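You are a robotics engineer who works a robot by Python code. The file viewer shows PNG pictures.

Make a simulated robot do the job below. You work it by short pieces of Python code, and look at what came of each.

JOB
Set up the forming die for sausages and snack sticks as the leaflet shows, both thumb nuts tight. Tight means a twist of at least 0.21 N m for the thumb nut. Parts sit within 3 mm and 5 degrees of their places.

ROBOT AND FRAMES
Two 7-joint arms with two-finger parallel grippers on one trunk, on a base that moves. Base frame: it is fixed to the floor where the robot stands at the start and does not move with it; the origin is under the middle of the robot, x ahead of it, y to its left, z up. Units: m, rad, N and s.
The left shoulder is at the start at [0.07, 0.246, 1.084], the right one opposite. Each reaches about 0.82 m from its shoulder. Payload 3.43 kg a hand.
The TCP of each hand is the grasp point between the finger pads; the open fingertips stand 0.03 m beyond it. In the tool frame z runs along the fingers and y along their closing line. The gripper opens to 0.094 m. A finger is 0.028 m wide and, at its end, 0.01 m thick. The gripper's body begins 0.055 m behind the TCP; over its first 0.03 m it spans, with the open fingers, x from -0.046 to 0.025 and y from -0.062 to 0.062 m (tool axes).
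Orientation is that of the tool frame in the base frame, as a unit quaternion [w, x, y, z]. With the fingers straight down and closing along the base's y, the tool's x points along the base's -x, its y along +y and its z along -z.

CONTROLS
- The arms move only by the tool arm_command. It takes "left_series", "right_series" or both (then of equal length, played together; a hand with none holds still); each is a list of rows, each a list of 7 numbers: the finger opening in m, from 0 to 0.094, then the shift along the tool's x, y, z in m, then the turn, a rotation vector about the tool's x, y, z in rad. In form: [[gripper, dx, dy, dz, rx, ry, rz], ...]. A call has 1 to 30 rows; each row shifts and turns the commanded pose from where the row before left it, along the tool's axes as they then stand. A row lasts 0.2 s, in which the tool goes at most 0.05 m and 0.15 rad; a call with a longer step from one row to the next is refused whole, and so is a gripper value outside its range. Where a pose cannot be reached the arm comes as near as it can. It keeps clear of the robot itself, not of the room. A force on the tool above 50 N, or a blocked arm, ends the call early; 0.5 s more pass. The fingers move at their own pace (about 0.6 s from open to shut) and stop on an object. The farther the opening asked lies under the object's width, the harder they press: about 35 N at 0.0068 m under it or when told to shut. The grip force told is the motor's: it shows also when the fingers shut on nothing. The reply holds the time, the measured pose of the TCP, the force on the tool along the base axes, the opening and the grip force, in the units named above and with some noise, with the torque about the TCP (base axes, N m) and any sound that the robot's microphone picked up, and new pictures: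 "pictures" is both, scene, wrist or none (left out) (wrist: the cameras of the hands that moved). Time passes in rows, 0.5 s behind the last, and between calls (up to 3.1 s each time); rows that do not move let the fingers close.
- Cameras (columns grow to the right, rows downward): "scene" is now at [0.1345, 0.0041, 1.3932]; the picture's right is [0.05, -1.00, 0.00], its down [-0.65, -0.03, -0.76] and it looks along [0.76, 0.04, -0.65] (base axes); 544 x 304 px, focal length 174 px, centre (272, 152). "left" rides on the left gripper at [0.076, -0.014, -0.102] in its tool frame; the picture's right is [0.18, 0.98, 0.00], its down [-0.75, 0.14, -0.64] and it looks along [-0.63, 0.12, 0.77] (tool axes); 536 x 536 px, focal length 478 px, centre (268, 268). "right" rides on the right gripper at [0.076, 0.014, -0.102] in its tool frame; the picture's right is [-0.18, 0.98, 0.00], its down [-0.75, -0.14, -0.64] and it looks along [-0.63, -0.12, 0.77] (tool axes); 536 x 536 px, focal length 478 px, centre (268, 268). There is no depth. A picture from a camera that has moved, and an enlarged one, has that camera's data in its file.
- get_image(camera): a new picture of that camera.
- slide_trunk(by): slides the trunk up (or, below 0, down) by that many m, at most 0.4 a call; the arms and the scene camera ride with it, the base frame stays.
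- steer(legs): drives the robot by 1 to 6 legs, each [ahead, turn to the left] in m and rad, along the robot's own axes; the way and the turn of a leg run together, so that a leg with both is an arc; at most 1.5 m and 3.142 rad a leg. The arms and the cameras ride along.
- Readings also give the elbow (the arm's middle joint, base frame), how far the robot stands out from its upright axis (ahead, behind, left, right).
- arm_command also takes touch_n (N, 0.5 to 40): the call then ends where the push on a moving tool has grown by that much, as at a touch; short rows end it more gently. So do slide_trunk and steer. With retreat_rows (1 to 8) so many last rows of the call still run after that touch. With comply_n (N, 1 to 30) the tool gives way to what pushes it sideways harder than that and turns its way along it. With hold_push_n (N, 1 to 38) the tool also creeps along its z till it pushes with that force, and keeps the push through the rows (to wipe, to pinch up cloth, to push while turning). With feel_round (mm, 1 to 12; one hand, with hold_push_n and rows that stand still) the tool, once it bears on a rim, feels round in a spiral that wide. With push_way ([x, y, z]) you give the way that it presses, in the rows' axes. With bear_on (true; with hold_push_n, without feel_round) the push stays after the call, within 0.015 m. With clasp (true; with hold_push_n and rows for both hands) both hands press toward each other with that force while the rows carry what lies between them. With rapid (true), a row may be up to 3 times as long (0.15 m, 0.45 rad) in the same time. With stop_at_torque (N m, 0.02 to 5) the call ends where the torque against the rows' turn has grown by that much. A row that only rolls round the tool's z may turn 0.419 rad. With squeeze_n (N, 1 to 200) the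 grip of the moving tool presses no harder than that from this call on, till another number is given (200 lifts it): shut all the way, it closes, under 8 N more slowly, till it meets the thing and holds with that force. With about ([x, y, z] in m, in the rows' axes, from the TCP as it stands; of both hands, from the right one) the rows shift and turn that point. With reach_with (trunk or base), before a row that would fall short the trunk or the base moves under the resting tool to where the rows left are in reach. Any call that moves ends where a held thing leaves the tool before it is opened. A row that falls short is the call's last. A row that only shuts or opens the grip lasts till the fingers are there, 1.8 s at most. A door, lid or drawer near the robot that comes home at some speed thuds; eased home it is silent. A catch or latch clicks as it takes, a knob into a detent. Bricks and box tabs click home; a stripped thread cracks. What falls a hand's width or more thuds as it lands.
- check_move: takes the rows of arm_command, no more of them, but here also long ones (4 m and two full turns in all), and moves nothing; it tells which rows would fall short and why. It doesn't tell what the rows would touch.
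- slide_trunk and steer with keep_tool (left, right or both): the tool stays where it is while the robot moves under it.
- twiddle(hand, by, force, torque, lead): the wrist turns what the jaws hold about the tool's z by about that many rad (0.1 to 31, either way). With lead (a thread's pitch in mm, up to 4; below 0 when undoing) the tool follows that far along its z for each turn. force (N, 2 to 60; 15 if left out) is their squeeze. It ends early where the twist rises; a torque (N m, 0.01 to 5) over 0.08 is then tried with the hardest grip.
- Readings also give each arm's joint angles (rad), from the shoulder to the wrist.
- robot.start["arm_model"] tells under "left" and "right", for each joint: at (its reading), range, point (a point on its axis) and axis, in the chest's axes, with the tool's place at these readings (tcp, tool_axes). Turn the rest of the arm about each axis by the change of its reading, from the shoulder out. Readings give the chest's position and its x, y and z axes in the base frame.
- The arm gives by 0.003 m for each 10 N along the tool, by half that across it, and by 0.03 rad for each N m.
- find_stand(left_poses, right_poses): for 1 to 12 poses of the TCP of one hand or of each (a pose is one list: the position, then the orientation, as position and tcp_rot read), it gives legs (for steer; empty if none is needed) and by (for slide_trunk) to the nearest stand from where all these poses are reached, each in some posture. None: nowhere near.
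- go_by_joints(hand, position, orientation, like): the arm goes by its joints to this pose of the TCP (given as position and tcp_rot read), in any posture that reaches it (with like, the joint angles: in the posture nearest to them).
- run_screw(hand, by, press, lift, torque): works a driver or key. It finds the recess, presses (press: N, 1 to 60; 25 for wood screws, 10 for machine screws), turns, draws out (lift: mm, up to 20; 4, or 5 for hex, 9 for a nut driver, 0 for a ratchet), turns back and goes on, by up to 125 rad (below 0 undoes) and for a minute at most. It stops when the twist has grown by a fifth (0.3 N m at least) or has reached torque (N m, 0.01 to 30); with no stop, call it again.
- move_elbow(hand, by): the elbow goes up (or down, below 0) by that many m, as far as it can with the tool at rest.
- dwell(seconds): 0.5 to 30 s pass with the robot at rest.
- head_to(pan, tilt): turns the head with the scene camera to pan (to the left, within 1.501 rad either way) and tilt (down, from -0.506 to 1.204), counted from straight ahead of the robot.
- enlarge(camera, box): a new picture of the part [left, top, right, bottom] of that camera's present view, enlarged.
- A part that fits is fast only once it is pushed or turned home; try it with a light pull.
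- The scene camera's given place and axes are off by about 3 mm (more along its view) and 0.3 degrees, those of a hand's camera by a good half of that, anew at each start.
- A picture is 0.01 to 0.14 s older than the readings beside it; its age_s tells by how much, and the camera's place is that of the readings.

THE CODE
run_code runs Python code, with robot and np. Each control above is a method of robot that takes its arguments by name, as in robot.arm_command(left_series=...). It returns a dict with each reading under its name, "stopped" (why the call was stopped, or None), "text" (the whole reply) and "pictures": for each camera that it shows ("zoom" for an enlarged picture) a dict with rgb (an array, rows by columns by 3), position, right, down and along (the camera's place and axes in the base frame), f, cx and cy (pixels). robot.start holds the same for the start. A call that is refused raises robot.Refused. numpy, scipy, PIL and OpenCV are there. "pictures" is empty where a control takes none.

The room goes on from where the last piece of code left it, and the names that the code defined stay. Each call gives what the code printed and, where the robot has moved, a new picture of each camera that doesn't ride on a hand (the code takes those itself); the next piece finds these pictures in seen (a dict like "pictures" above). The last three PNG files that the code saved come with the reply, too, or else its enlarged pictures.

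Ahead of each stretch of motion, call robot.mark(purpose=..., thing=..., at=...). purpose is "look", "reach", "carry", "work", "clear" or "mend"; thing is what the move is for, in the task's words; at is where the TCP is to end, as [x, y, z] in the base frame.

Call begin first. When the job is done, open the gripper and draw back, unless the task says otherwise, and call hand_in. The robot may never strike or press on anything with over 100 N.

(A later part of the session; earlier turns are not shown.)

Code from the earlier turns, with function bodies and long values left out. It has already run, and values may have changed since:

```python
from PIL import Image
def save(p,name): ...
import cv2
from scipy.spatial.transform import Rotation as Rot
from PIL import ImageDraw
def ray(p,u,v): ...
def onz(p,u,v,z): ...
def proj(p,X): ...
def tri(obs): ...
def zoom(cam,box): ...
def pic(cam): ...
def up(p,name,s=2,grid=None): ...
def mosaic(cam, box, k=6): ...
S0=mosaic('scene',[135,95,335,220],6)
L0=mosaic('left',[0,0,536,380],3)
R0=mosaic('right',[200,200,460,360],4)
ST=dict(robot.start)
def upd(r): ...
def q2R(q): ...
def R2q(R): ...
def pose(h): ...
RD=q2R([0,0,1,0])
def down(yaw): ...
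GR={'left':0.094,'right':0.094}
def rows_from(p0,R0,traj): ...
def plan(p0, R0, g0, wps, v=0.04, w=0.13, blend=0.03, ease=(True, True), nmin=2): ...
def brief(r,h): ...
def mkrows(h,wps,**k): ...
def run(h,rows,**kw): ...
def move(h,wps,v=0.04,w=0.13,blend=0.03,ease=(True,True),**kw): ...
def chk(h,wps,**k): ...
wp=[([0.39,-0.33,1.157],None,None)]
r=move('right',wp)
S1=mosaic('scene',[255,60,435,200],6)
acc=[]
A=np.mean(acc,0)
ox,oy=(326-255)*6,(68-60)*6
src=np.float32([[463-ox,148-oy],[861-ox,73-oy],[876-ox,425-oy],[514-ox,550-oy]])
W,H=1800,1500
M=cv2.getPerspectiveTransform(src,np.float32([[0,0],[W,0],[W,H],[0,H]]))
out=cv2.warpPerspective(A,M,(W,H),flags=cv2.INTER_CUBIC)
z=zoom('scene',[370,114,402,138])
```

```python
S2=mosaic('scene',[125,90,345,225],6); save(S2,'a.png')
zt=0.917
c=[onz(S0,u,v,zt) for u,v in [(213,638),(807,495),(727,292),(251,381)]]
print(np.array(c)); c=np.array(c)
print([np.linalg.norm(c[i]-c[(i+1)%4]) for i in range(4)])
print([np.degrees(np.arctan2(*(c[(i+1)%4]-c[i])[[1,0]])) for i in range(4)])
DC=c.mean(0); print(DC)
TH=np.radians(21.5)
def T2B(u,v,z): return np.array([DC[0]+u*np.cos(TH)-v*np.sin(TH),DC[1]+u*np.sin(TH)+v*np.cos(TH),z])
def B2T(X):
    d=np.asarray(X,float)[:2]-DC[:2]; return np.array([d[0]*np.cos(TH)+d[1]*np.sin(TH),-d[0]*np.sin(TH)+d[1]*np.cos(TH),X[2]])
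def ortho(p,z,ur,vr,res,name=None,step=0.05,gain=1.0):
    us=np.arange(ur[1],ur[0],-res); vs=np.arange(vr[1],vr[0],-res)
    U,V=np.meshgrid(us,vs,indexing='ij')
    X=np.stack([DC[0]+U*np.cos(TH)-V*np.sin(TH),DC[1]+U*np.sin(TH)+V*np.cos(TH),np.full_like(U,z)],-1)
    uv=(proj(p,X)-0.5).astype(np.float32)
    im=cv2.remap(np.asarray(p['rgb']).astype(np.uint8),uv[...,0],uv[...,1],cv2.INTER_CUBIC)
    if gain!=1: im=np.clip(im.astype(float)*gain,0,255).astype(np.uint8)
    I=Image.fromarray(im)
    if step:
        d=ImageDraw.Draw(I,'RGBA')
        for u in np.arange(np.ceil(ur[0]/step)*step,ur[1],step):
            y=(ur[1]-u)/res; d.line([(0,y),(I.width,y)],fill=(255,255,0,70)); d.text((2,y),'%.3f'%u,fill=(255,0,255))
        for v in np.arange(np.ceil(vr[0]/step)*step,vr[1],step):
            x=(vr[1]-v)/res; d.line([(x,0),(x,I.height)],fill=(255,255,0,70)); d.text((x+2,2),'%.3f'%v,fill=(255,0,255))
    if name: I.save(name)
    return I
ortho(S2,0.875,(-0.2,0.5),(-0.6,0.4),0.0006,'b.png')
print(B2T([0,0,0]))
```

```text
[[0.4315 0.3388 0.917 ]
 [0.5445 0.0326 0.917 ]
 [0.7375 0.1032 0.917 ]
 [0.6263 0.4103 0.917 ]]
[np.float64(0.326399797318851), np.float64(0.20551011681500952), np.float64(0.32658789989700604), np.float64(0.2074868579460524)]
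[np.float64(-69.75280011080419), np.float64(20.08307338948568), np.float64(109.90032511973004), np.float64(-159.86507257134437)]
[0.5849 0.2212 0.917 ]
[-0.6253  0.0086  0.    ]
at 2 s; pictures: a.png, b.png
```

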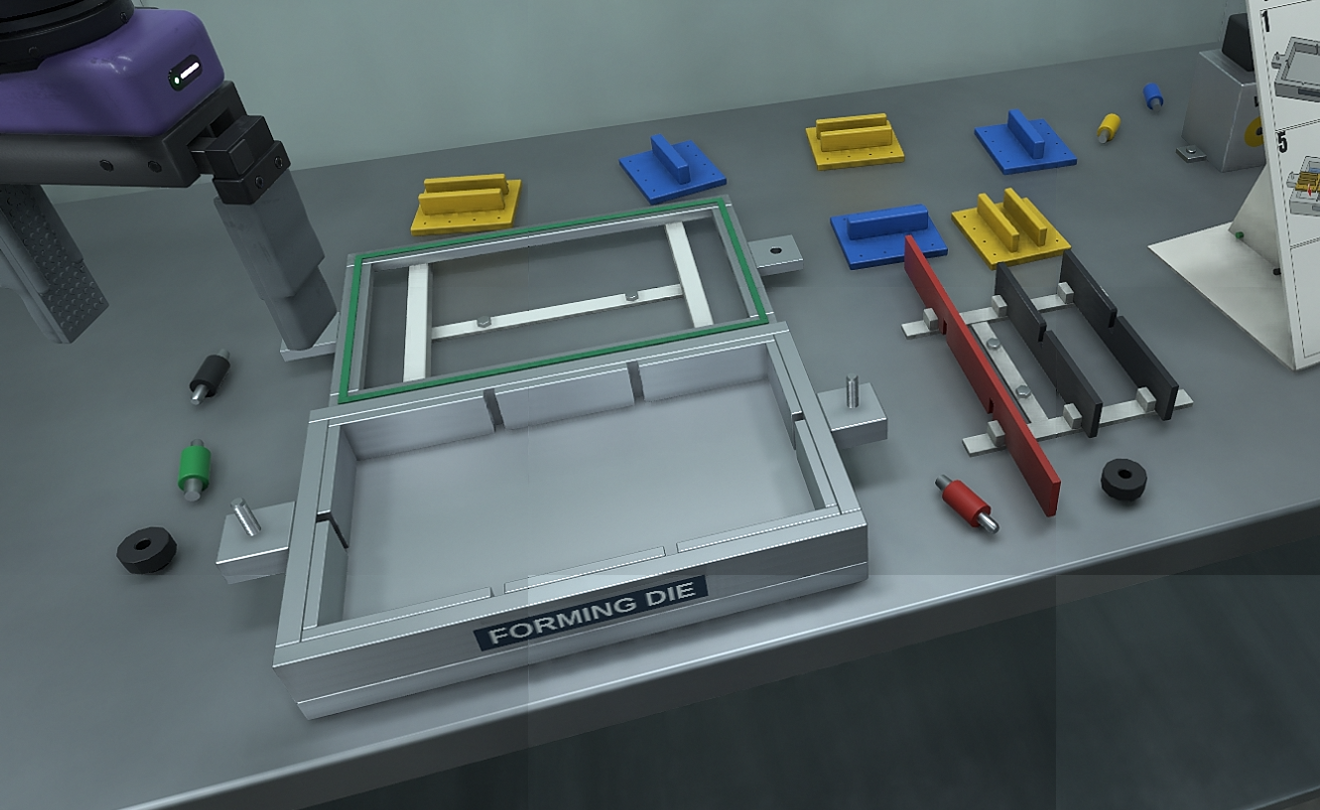

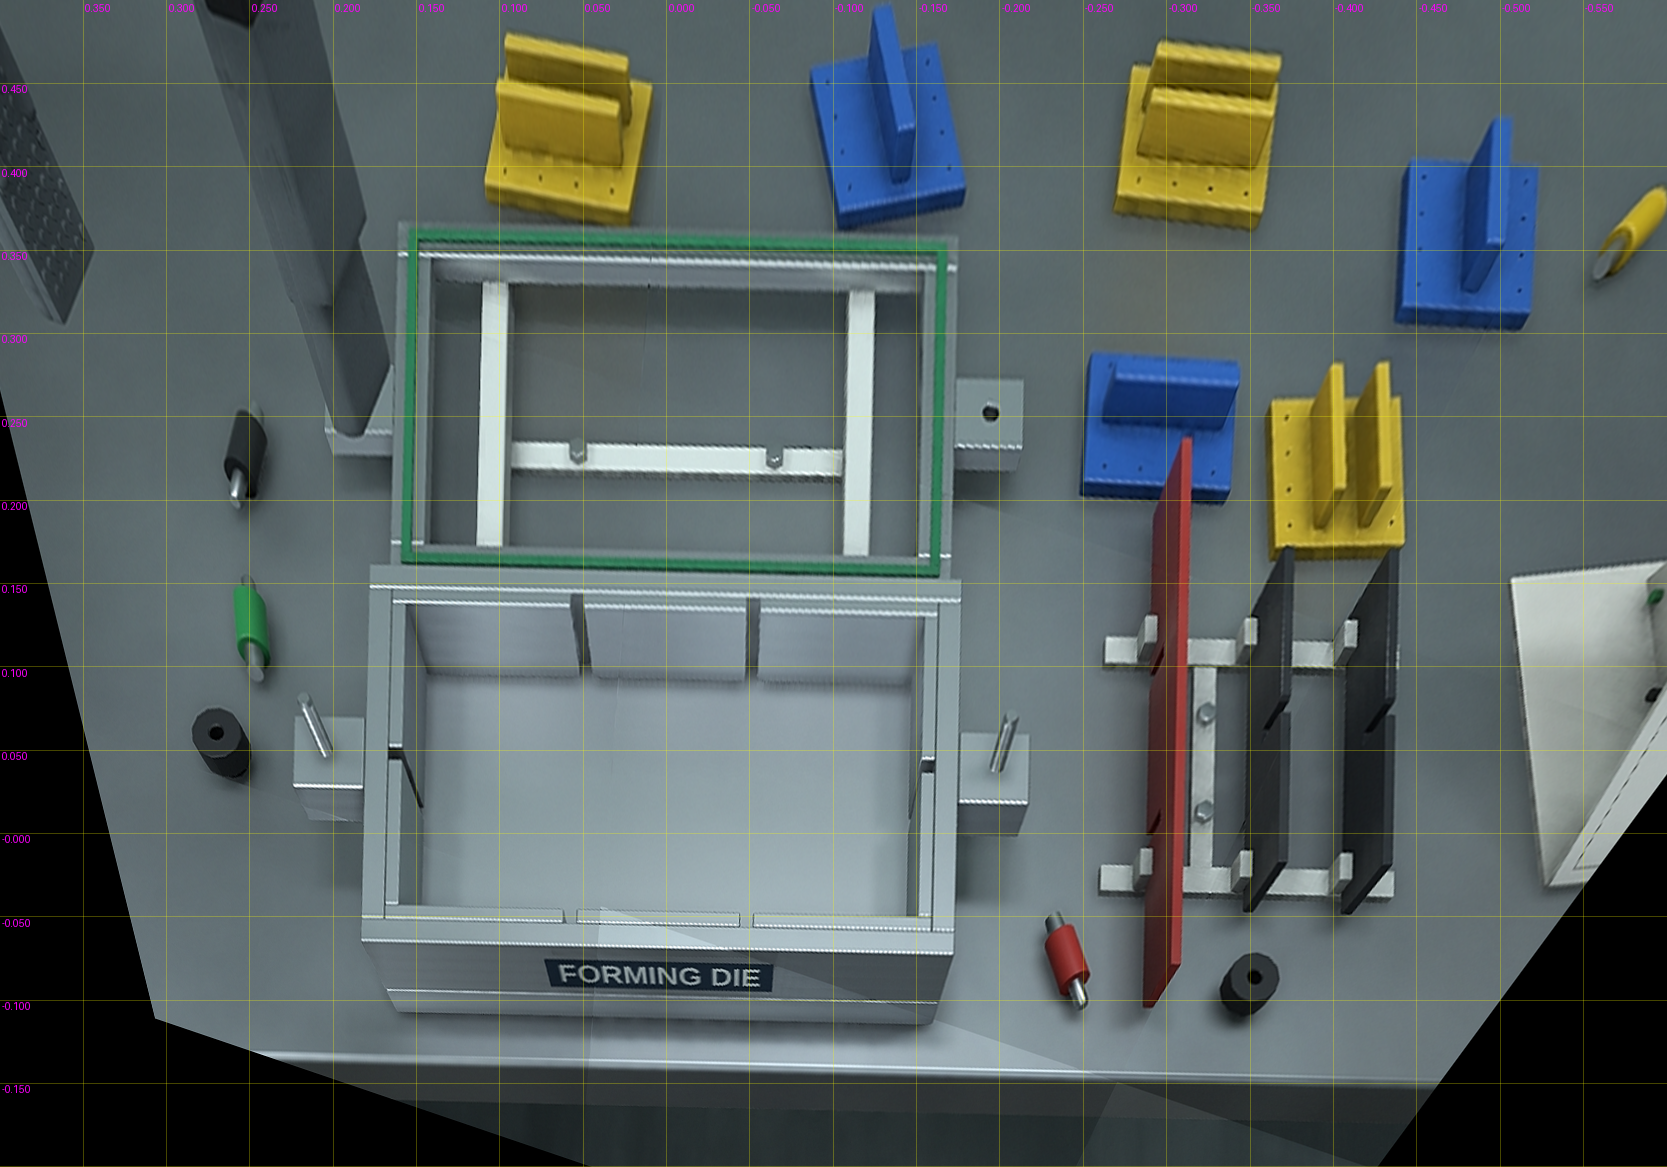

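```python
TH=np.radians(20.1)
p=pic('scene'); 
Sx=mosaic('scene',[0,120,544,304],3); save(Sx,'a.png')
for nm,u,v,z in [('leg R foot',399,213,0),('leg L foot',185,289,0),('leg L2',158,299,0)]:
    print(nm,B2T(onz(p,u,v,z)))
for z in (0.15,0.2,0.25,0.3):
    print(z,B2T(onz(p,174,277,z)),B2T(onz(p,413,197,z)))
print('edge',B2T(onz(p,62,247,0.868)),B2T(onz(p,494,135,0.868)))
for h,u,v in [('right',0.42,-0.13),('right',0.42,-0.32),('right',0.35,-0.48),('right',0.42,0.06),('left',0.42,0.06),('right',0.05,-0.4),('right',0,0)]:
    P=list(T2B(u,v,0.91))+R2q(down(TH))
    r=robot.find_stand(**{h+'_poses':[[float(x) for x in P]]}); print(h,u,v,r['text'].replace('\n','; '))
```

```text
leg R foot [-0.0672 -1.3435  0.    ]
leg L foot [-0.0755  0.4035  0.    ]
leg L2 [-0.0784  0.5601  0.    ]
0.15 [-0.0402  0.421   0.15  ] [-0.0333 -1.4374  0.15  ]
0.2 [-0.0586  0.4021  0.2   ] [-0.0519 -1.3816  0.2   ]
0.25 [-0.077   0.3832  0.25  ] [-0.0706 -1.3257  0.25  ]
0.3 [-0.0954  0.3642  0.3   ] [-0.0893 -1.2699  0.3   ]
edge [-0.1331  0.4596  0.868 ] [-0.1349 -1.3734  0.868 ]
right 0.42 -0.13 legs: [[0.0, 0.321], [0.2372, 0.0], [0.0, 1.25]]; by: 0.0
right 0.42 -0.32 legs: [[0.0, -0.464], [0.3354, 0.0], [0.0, 2.035]]; by: 0.0
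right 0.35 -0.48 legs: [[0.0, -0.464], [0.3354, 0.0], [0.0, 1.511]]; by: 0.0
right 0.42 0.06 legs: [[0.0, 0.321], [0.2372, 0.0], [0.0, 1.25]]; by: 0.0
left 0.42 0.06 legs: [[0.0, 0.321], [0.2372, 0.0], [0.0, -0.845]]; by: 0.0
right 0.05 -0.4 legs: [[0.225, 0.0]]; by: 0.0
right 0 0 legs: [[0.0, 0.785], [0.2121, 0.0], [0.0, -0.785]]; by: 0.0
at 2 s; pictures: scene, a.png
```

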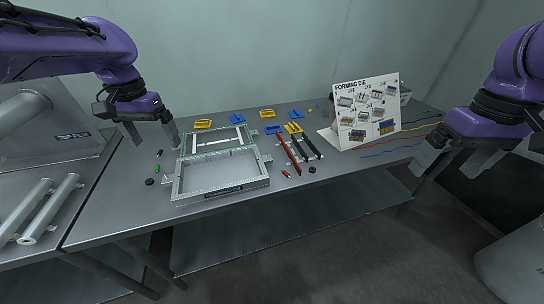

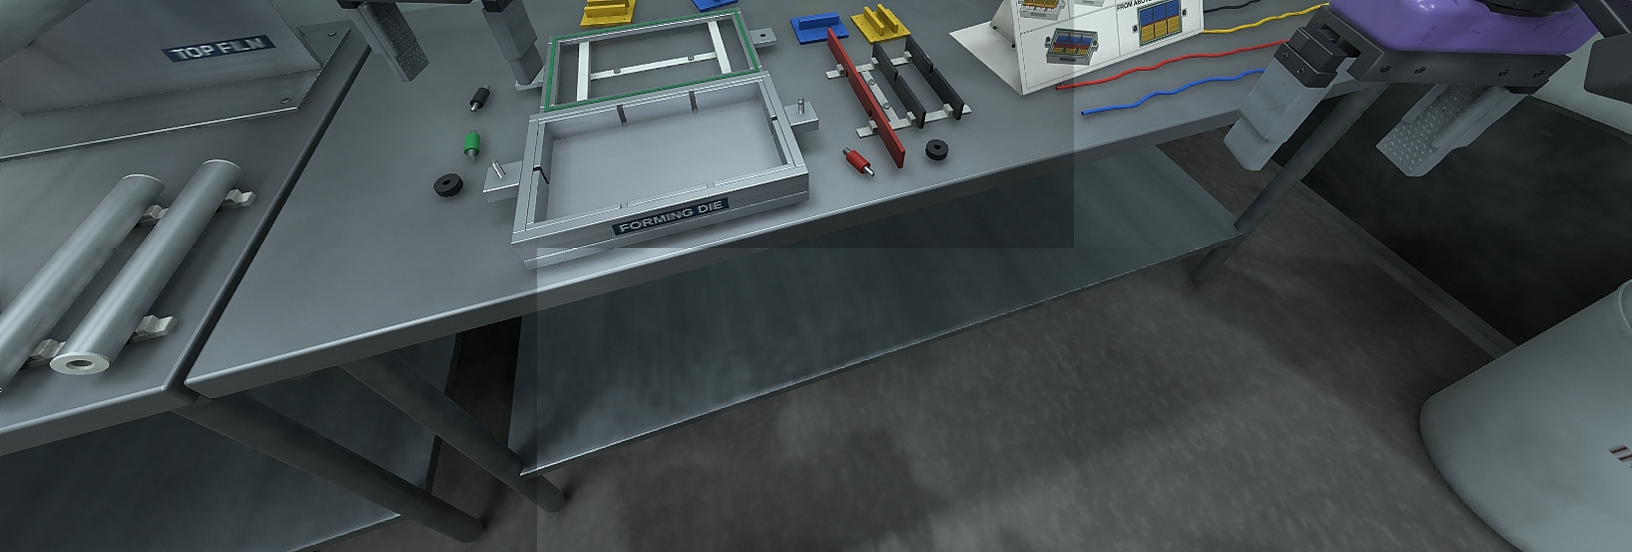

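```python
from scipy.optimize import least_squares
AM=robot.start['arm_model']
def fk(h,q):
    m=AM[h]; R=np.eye(3); t=np.zeros(3); pts=[]
    for i in range(7):
        a=np.array(m['axis'][i]);a=a/np.linalg.norm(a); pt=np.array(m['point'][i])
        pts.append(R@pt+t)
        Ri=Rot.from_rotvec(a*(q[i]-m['at'][i])).as_matrix()
        t=t+R@(pt-Ri@pt); R=R@Ri
    return R@np.array(m['tcp'])+t,R@np.array(m['tool_axes']).T,np.array(pts)
p,R,pts=fk('right',ST['right_joint angles']); print(p+ST['chest position'],ST['right_position'],ST['right_joint angles'])
for q4 in (0.035,0.1,0.2,0.3,0.5,0.7,2.3,2.4,2.513):
    q=list(AM['right']['at']);q[3]=q4;p,R,pts=fk('right',q);print(q4,np.linalg.norm(pts[5]-pts[1]))
def emu(h,stand,u,v,z,Rt):
    # pose given in table axes, robot at stand (u,v,a): returns the find_stand text for the same relative pose
    a=stand[2]; d=Rot.from_euler('z',-a).apply([u-stand[0],v-stand[1],0]); R=Rot.from_euler('z',-a)*Rt
    r=robot.find_stand(**{h+'_poses':[[float(d[0]),float(d[1]),z]+R2q(R)]}); return r['text'].replace('\n','; ')
for x in (0.26,0.28,0.30,0.33,0.64,0.66,0.67,0.68,0.69):
    print(x,emu('right',(0,0,0),x,-0.246,0.91,down(0)))
for i in range(3):
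    p=pic('right'); print(p['position'],p['along'],p['f'],p['cx'])
p=pic('scene')
for u,v in [(100,155),(117,130),(0,172),(72,175),(50,182)]: print(B2T(onz(p,u,v,0.868)))
print('leaflet',B2T(onz(S1,514,550,0.868)),B2T(onz(S1,876,425,0.868)),B2T(onz(S1,369,426,0.868)))
for z in (1.05,1.1,1.15): print(B2T(onz(S1,463,148,z)),B2T(onz(S1,861,73,z)))
```

```text
[ 0.3904 -0.3306  1.1558] [0.3894, -0.3297, 1.1556] [2.798, 1.15, 0.939, 1.862, 0.012, -2.524, 1.672]
0.035 0.6248545650985864
0.1 0.6261020638842107
0.2 0.6267364430491473
0.3 0.6258123120530708
0.5 0.6193018518018805
0.7 0.606636766804992
2.3 0.3117614772367226
2.4 0.2845155279068137
2.513 0.25298081992859167
0.26 legs: [[-0.075, 0.0]]; by: 0.0
0.28 legs: [[-0.075, 0.0]]; by: 0.0
0.3 legs: []; by: -0.1
0.33 legs: []; by: 0.0
0.64 legs: [[0.075, 0.0]]; by: 0.0
0.66 legs: [[0.15, 0.0]]; by: 0.0
0.67 legs: [[0.15, 0.0]]; by: 0.0
0.68 legs: [[0.15, 0.0]]; by: 0.0
0.69 legs: [[0.15, 0.0]]; by: 0.0
[ 0.3129 -0.3178  1.2575] [ 0.6309 -0.1163 -0.7671] 478.5 268.0
[ 0.3129 -0.3178  1.2575] [ 0.6309 -0.1163 -0.7671] 478.5 268.0
[ 0.3129 -0.3178  1.2575] [ 0.6309 -0.1163 -0.7671] 478.5 268.0
[0.2947 0.5195 0.868 ]
[0.5063 0.5161 0.868 ]
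[0.2943 0.8657 0.868 ]
[0.1867 0.5766 0.868 ]
[0.1686 0.6385 0.868 ]
leaflet [-0.0113 -0.5345  0.868 ] [ 0.0401 -0.944   0.868 ] [ 0.1745 -0.51    0.868 ]
[ 0.3192 -0.6496  1.05  ] [ 0.3865 -1.1786  1.05  ]
[ 0.2001 -0.5621  1.1   ] [ 0.2576 -1.014   1.1   ]
[ 0.081  -0.4746  1.15  ] [ 0.1286 -0.8494  1.15  ]
at 2 s; pictures: scene
```

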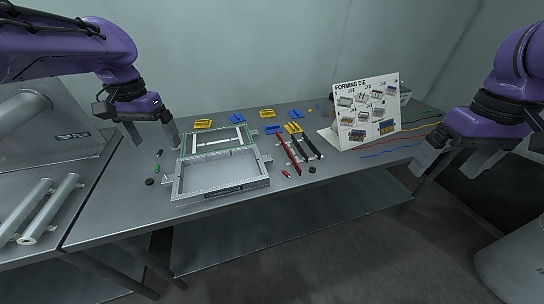

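```python
for x in (0.28,0.30,0.32,0.64,0.66,0.67,0.68,0.69):
    print(x,end=' ');chk('right',[([x,-0.246,0.91],down(0))])
```

```text
0.28 9 right hand would fall short: row 7, 8, 9 (row 7: joint 4 at its end (1 is at the shoulder); short by 0.03 m and 0.0 rad; the last pose is in reach with the trunk moved by -0.15 m; with reach_with the robot looks for a place from which the rows are in reach)
0.3 9 right hand would fall short: row 7, 8, 9 (row 7: joint 4 at its end (1 is at the shoulder); short by 0.004 m and 0.0 rad; the last pose is in reach with the trunk moved by -0.1 m; with reach_with the robot looks for a place from which the rows are in reach)
0.32 9 every row is in reach
0.64 11 every row is in reach
0.66 12 every row is in reach
0.67 12 every row is in reach
0.68 12 every row is in reach
0.69 12 every row is in reach
at 2 s; pictures: scene
```

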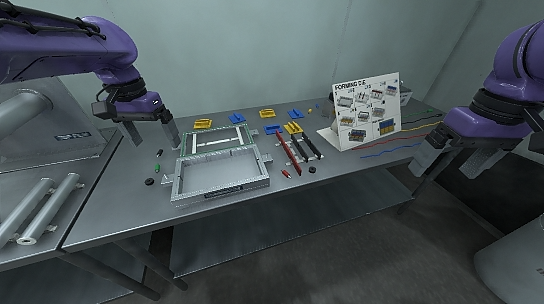

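```python
robot.mark(purpose='look',thing='forming die and the floor before the table',at=list(ST['right_position']))
r=upd(robot.head_to(pan=0.0,tilt=1.15)); p=r['pictures']['scene']; print({k:v for k,v in p.items() if k!='rgb'}); up(p,'a.png',2.5)
S3=mosaic('scene',[90,0,330,140],6); save(S3,'b.png')
print(r['text'])
```

```text
{'position': array([ 0.1099, -0.    ,  1.361 ]), 'right': array([ 0.002 , -1.    , -0.0001]), 'down': array([-0.9121, -0.0018, -0.4099]), 'along': array([ 0.4099,  0.0009, -0.9121]), 'f': 173.7, 'cx': 272.0, 'cy': 152.0, 'age_s': 0.017}
clock: 3.5
left_position: [0.4758, 0.3192, 1.1373]
left_tcp_rot: [0.0, 0.0, 1.0, 0.0]
left_force: [-0.6, 0.2, -0.2]
left_moment: [0.01, -0.01, 0.0]
left_width: 0.0939
left_grip_force: 0.0
left_joint angles: [2.95, -0.075, -0.269, 1.597, 0.621, -1.651, 0.22]
left_elbow: [0.155, 0.2322, 1.364]
right_position: [0.3896, -0.3293, 1.1555]
right_tcp_rot: [0.0, -0.001, 1.0, 0.0]
right_force: [0.3, 0.2, 1.7]
right_moment: [0.02, 0.03, -0.01]
right_width: 0.0937
right_grip_force: 0.1
right_joint angles: [2.798, 1.148, 0.937, 1.862, 0.012, -2.524, 1.672]
right_elbow: [0.134, -0.5026, 1.2105]
trunk travel left (down, up): [-0.664, 0.176]
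robot x, y, heading: [-0.0023, 0.0005, 0.003]
stands out: [0.524, 0.272, 0.382, 0.576]
chest position: [0.0013, 0.0001, 1.083]
chest axes: [[1.0, 0.0, -0.0001], [0.0, 1.0, 0.0001], [0.0001, -0.0001, 1.0]]
head pan, tilt: [0.002, 1.148]
at 4 s; pictures: scene, a.png, b.png
```

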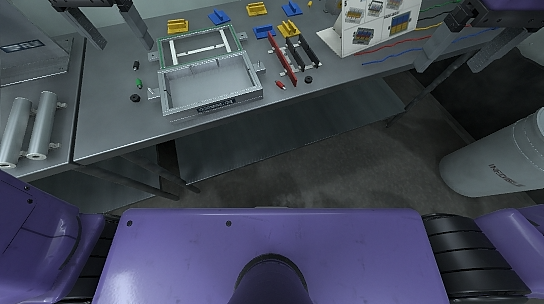

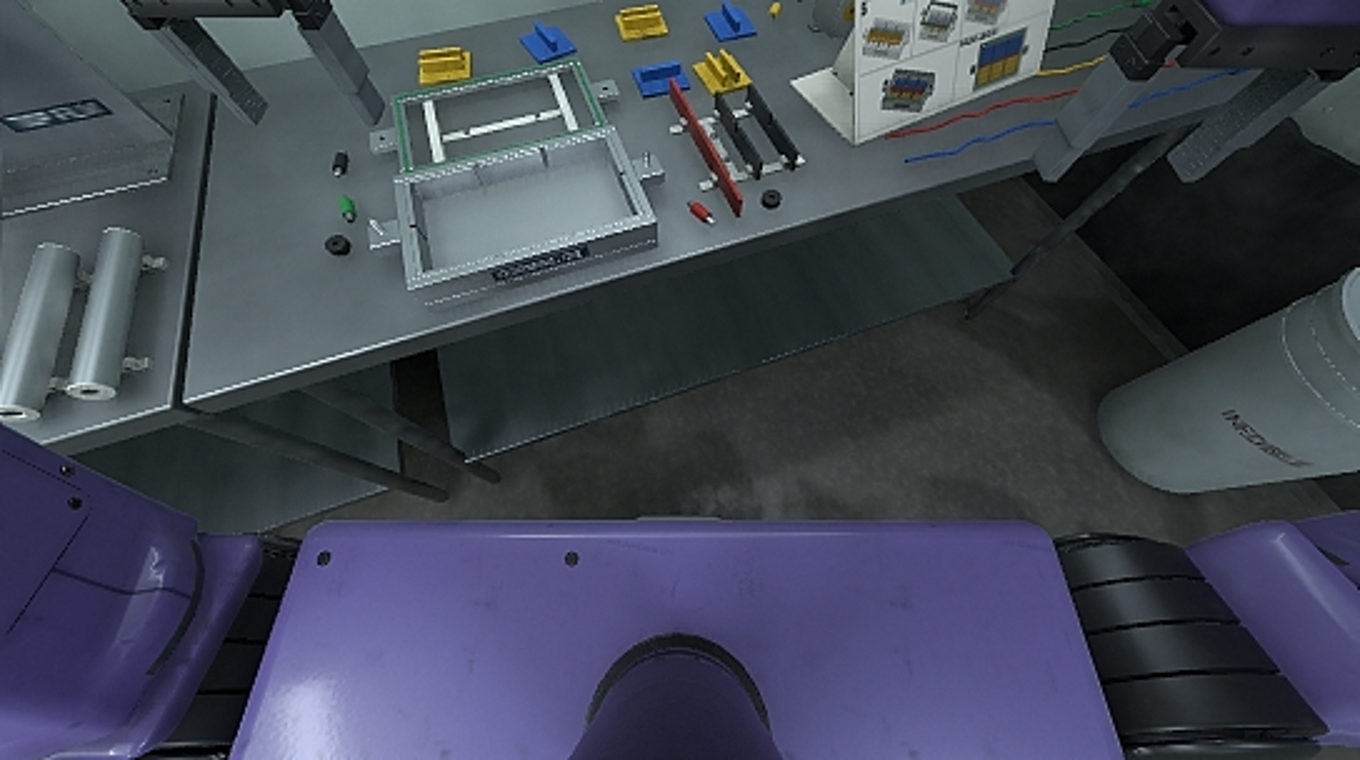

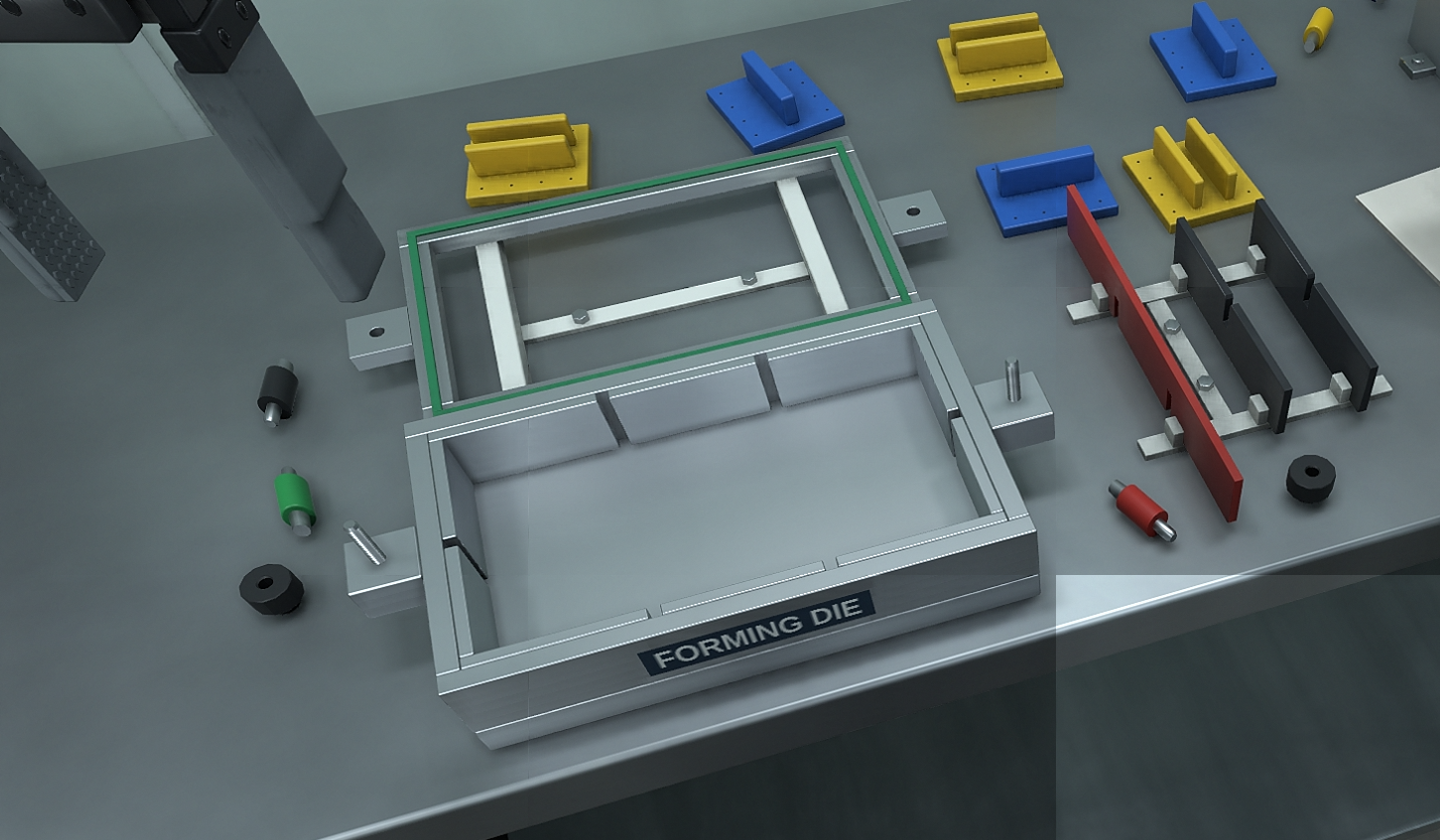

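```python
z=zoom('scene',[227,183,317,233]); up(z,'a.png',2)
R1=pic('right'); save(R1,'b.png')
for (u,v) in [(0.30,-0.25),(0.33,-0.25),(0.36,-0.25),(0.45,-0.25),(0.48,-0.25),(0.51,-0.25),(0.54,-0.25)]:
    P=list(T2B(u,v,0.91))+R2q(down(TH))
    r=robot.find_stand(right_poses=[[float(x) for x in P]])
    if r.get('legs'):
        x=y=a=0
        for d,t in r['legs']:
            x+=d*np.cos(a);y+=d*np.sin(a);a+=t
        print(u,v,B2T([x,y,0]),np.degrees(a-TH),r['by'])
    else: print(u,v,r['text'])
```

```text
0.3 -0.25 [-0.3882 -0.0138  0.    ] 39.888681150197186 0.0
0.33 -0.25 [-0.3882 -0.0138  0.    ] 39.888681150197186 0.0
0.36 -0.25 [-0.3952 -0.2508  0.    ] 69.91166961505235 0.0
0.45 -0.25 [-0.3952 -0.2508  0.    ] 69.91166961505235 0.0
0.48 -0.25 legs: None
by: None
0.51 -0.25 legs: None
by: None
0.54 -0.25 legs: None
by: None
at 4 s; pictures: scene, a.png, b.png
```

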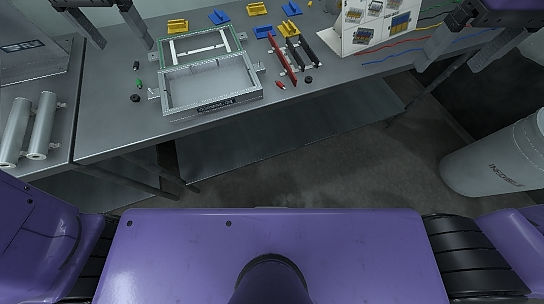

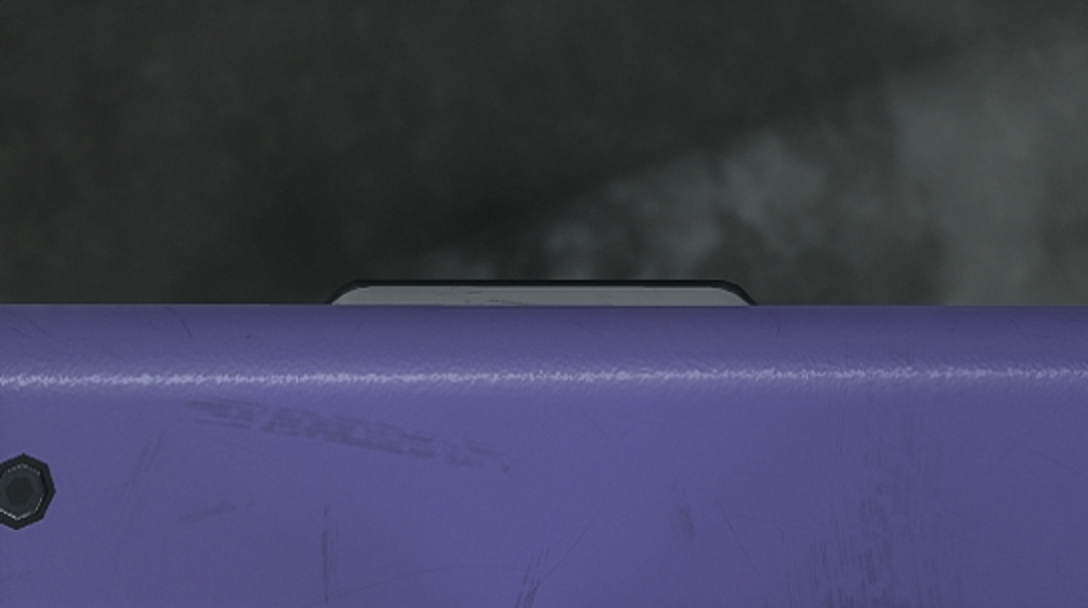

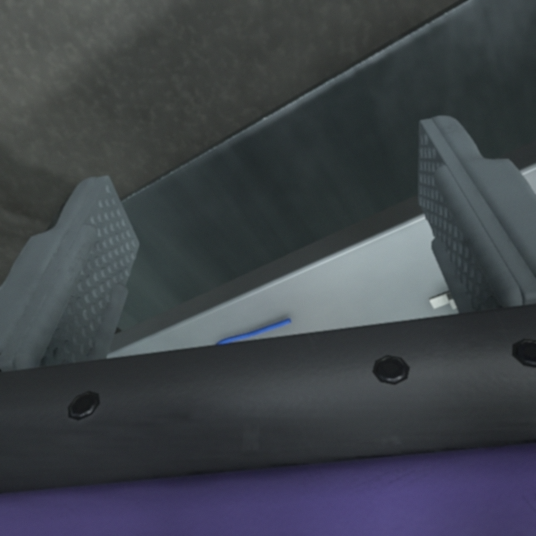

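```python
robot.mark(purpose='reach',thing='black divider',at=[float(x) for x in T2B(0.02,-0.38,1.156)])
r=upd(robot.steer(legs=[[0.258,0.349]])); print(r['text']); print(B2T(ST['chest position']))
p=r['pictures']['scene']; print({k:v for k,v in p.items() if k!='rgb'})
S4=mosaic('scene',[130,25,430,195],6); save(S4,'a.png')
R4=mosaic('right',[0,0,536,380],3); save(R4,'b.png')
L4=mosaic('left',[0,0,536,380],3); save(L4,'c.png')
POS4=dict(ST)
```

```text
clock: 6.1
left_position: [0.5918, 0.5051, 1.1384]
left_tcp_rot: [0.001, -0.173, 0.985, 0.0]
left_force: [-0.8, -0.4, 0.6]
left_moment: [0.03, -0.02, 0.02]
left_width: 0.0939
left_grip_force: 0.0
left_joint angles: [2.95, -0.075, -0.269, 1.597, 0.621, -1.651, 0.222]
left_elbow: [0.3208, 0.3145, 1.3642]
right_position: [0.7325, -0.1349, 1.1563]
right_tcp_rot: [0.0, -0.172, 0.985, -0.001]
right_force: [-0.4, 0.1, -0.3]
right_moment: [0.03, -0.01, -0.01]
right_width: 0.0937
right_grip_force: 0.1
right_joint angles: [2.798, 1.145, 0.935, 1.859, 0.012, -2.522, 1.669]
right_elbow: [0.5507, -0.3816, 1.2075]
trunk travel left (down, up): [-0.663, 0.177]
robot x, y, heading: [0.2512, 0.0444, 0.347]
stands out: [0.524, 0.272, 0.381, 0.576]
chest position: [0.252, 0.0433, 1.0838]
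chest axes: [[0.9405, 0.3398, 0.0004], [-0.3398, 0.9405, 0.0003], [-0.0003, -0.0005, 1.0]]
head pan, tilt: [0.002, 1.148]
[-0.3738 -0.0527  1.0838]
{'position': array([0.356 , 0.0807, 1.3611]), 'right': array([ 0.3417, -0.9398, -0.0003]), 'down': array([-0.8571, -0.3115, -0.4102]), 'along': array([ 0.3854,  0.1405, -0.912 ]), 'f': 173.7, 'cx': 272.0, 'cy': 152.0, 'age_s': 0.023}
at 6 s; pictures: scene, a.png, b.png, c.png
```

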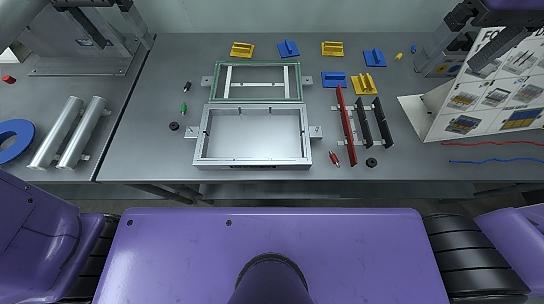

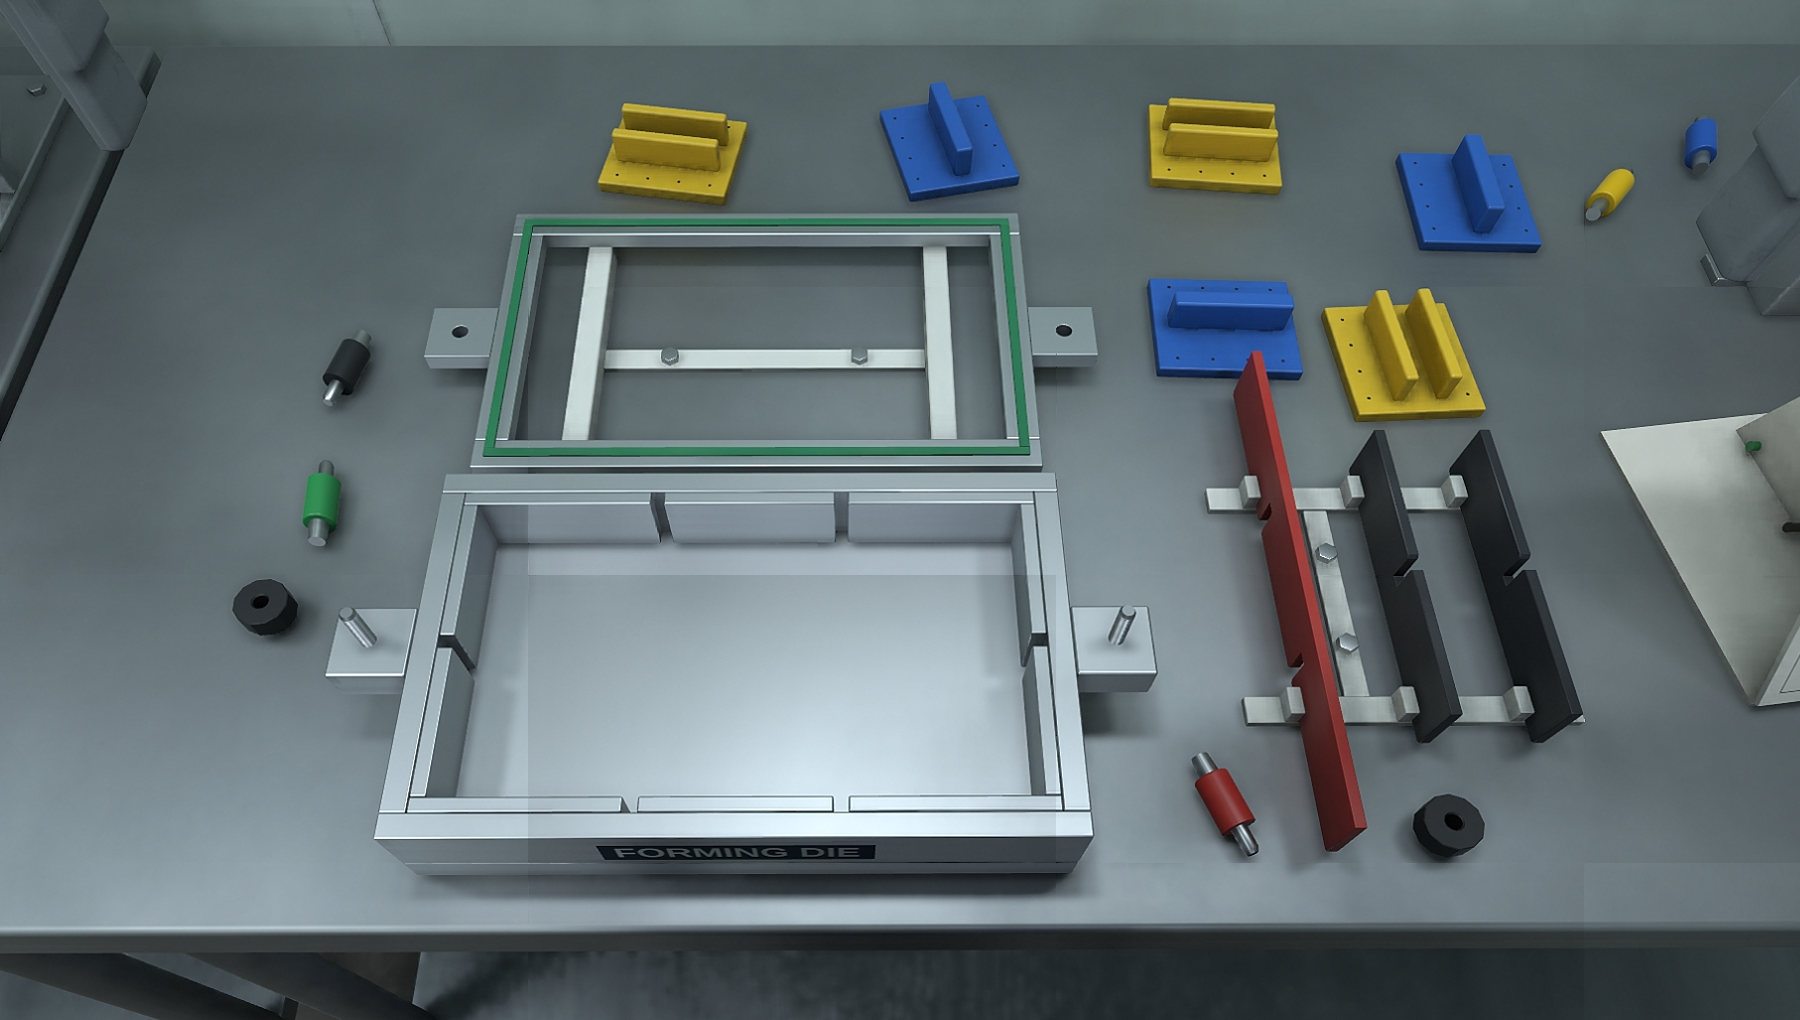

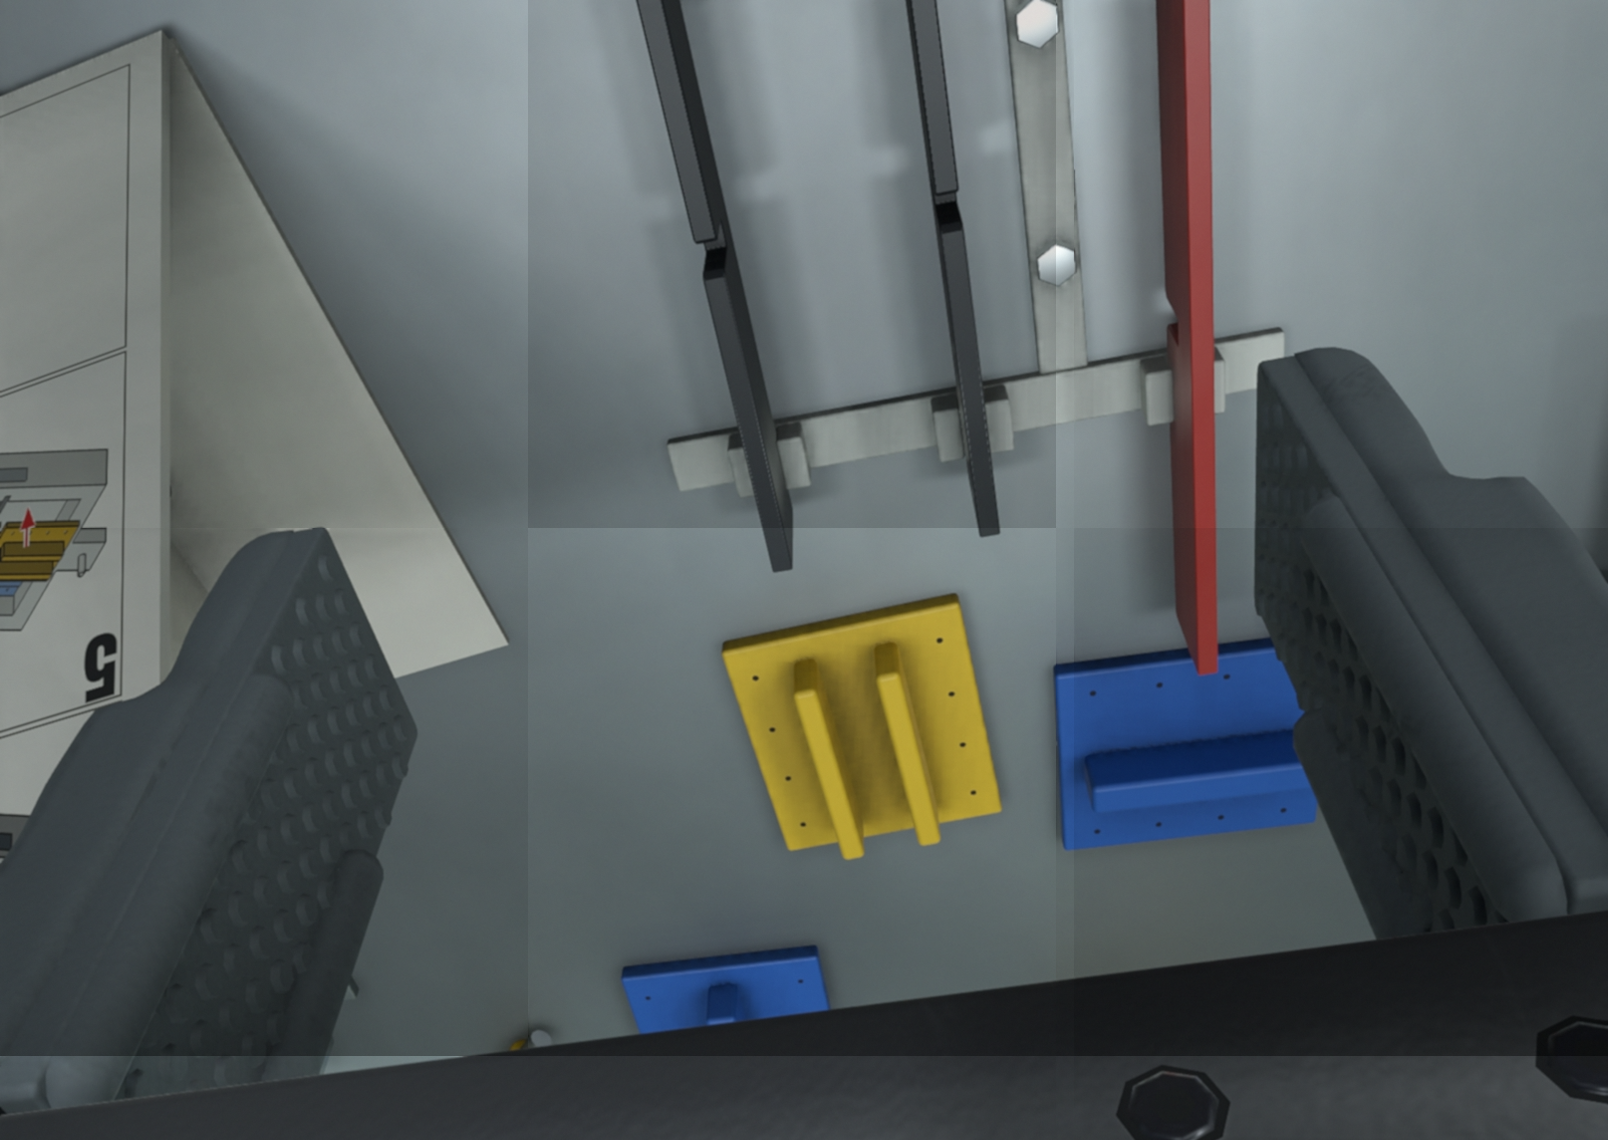

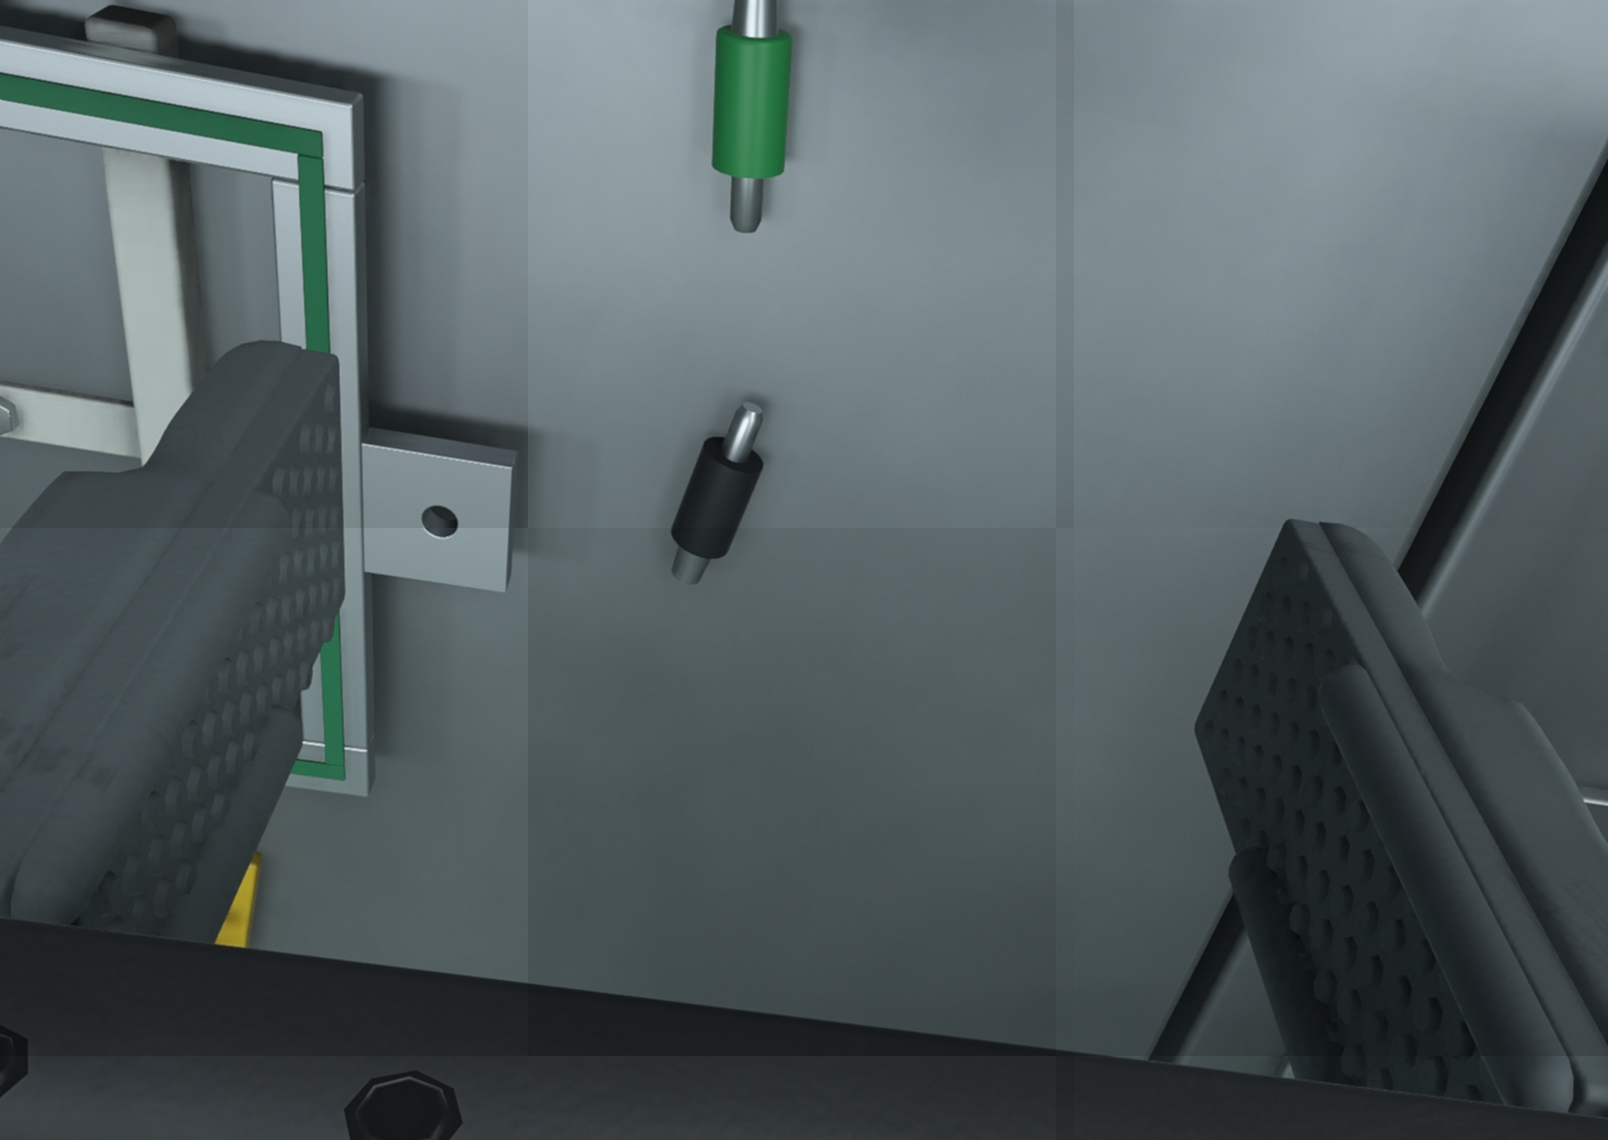

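```python
VIEWS={'S2':('scene',S2),'S3':('scene',S3),'S4':('scene',S4),'L0':('left',L0),'L4':('left',L4),'R0':('right',R0),'R4':('right',R4)}
OBS={
'dFL':{'S2':(273,667),'S3':(437,695),'S4':(375,838)},
'dFR':{'S2':(867,526),'S3':(1036,531),'S4':(1093,836)},
'dBR':{'S2':(787,322),'S3':(931,299),'S4':(1055,474)},
'dBL':{'S2':(311,411),'S3':(405,424),'S4':(446,475),'L0':(1026,722)},
'lugLF':{'S2':(217,563),'S3':(347,597),'S4':(326,676),'L0':(1166,263)},
'lugRF':{'S2':(887,418),'S3':(1054,413),'S4':(1157,673),'R0':(883,432)},
'lugRB':{'S2':(870,383),'S3':(1036,372),'S4':(1148,607)},
'studL':{'S2':(237,503),'S3':(350,525),'S4':(346,613),'L0':(1105,405)},
'studR':{'S2':(852,377),'S3':(1011,361),'S4':(1129,611)},
'fhL':{'S3':(377,332),'S4':(460,331),'L0':(1106,964),'L4':(440,521)},
'fhR':{'S2':(776,251),'S3':(913,211),'S4':(1064,330)},
'gFL':{'S2':(339,404),'S3':(433,415),'S4':(483,456),'L0':(1004,763),'L4':(322,132)},
'gBL':{'S2':(355,255),'S3':(407,232),'S4':(524,220),'L4':(344,779)},
'gBR':{'S2':(724,198),'S3':(841,141),'S4':(1009,219)},
'gFR':{'S2':(769,322),'S3':(912,302),'S4':(1030,454)},
'nutL':{'S2':(143.5,544),'S3':(264,583),'S4':(260,602),'L0':(1386,418)},
'nutR':{'S2':(1126,474),'S3':(1312,472),'S4':(1454,821),'R0':(251,394)},
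'boltF':{'S2':(993,342),'S3':(1173,325),'S4':(1327,551),'R4':(1056,265)},
'boltN':{'S2':(1023,391),'S3':(1205,381),'S4':(1347,642),'R4':(1037,22)},
'yh1':{'S4':(1368,398),'R4':(940,640)},
'yh2':{'S4':(1467,393),'R4':(755,678)},
'yh3':{'S4':(1342,320),'R4':(973,792)},
'bh1':{'S4':(1283,360),'R4':(1093,693)},
'bh2':{'S4':(1270,289),'R4':(1097,831)},
'rackFL':{'S2':(962,441),'S3':(1137,441),'S4':(1243,699),'R0':(651,412)},
'rackBL':{'S2':(901,325),'S3':(1066,307),'S4':(1205,488),'R4':(1286,378)},
'redB':{'S2':(909,237),'S3':(1070,186),'S4':(1257,352),'R4':(1207,673)},
'k1B':{'S2':(1005,264),'S3':(1181,218),'S4':(1379,431),'R4':(990,535)},
'k2B':{'S2':(1068,250),'S3':(1259,200),'S4':(1484,430),'R4':(783,571)},
'redF':{'S2':(1057,483),'S3':(1237,482),'S4':(1360,826),'R0':(425,343)},
'k1F':{'S2':(1098,404),'S3':(1287,390),'S4':(1456,714),'R0':(333,540)},
'k2F':{'S2':(1174,386),'S3':(1373,368),'S4':(1576,713)},
}
del OBS['k1F']['R0']; del OBS['rackBL']['R4']
def sheet(items,name,half=14,s=6,cols=10):
    n=len(items); rows=(n+cols-1)//cols; T=2*half*s
    I=Image.new('RGB',(cols*T,rows*T)); d=ImageDraw.Draw(I)
    for i,(lab,p,u,v) in enumerate(items):
        M=np.array([[s,0,T/2-s*u+0.5*s-0.5],[0,s,T/2-s*v+0.5*s-0.5]])
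        w=cv2.warpAffine(np.asarray(p['rgb']).astype(np.uint8),M,(T,T),flags=cv2.INTER_CUBIC).astype(float)
        lo,hi=np.percentile(w,[0.5,99.5]); w=np.clip((w-lo)/(hi-lo+1)*255,0,255).astype(np.uint8)
        x,y=(i%cols)*T,(i//cols)*T; I.paste(Image.fromarray(w),(x,y))
        d.ellipse([x+T/2-2,y+T/2-2,x+T/2+2,y+T/2+2],fill=(255,0,255)); d.text((x+2,y+2),lab,fill=(255,255,0))
    I.save(name)
items=[(k+' '+vn,VIEWS[vn][1],*uv) for k,o in OBS.items() for vn,uv in o.items()]
sheet(items[:60],'a.png'); sheet(items[60:],'b.png')
```

```text
at 6 s; pictures: a.png, b.png
```

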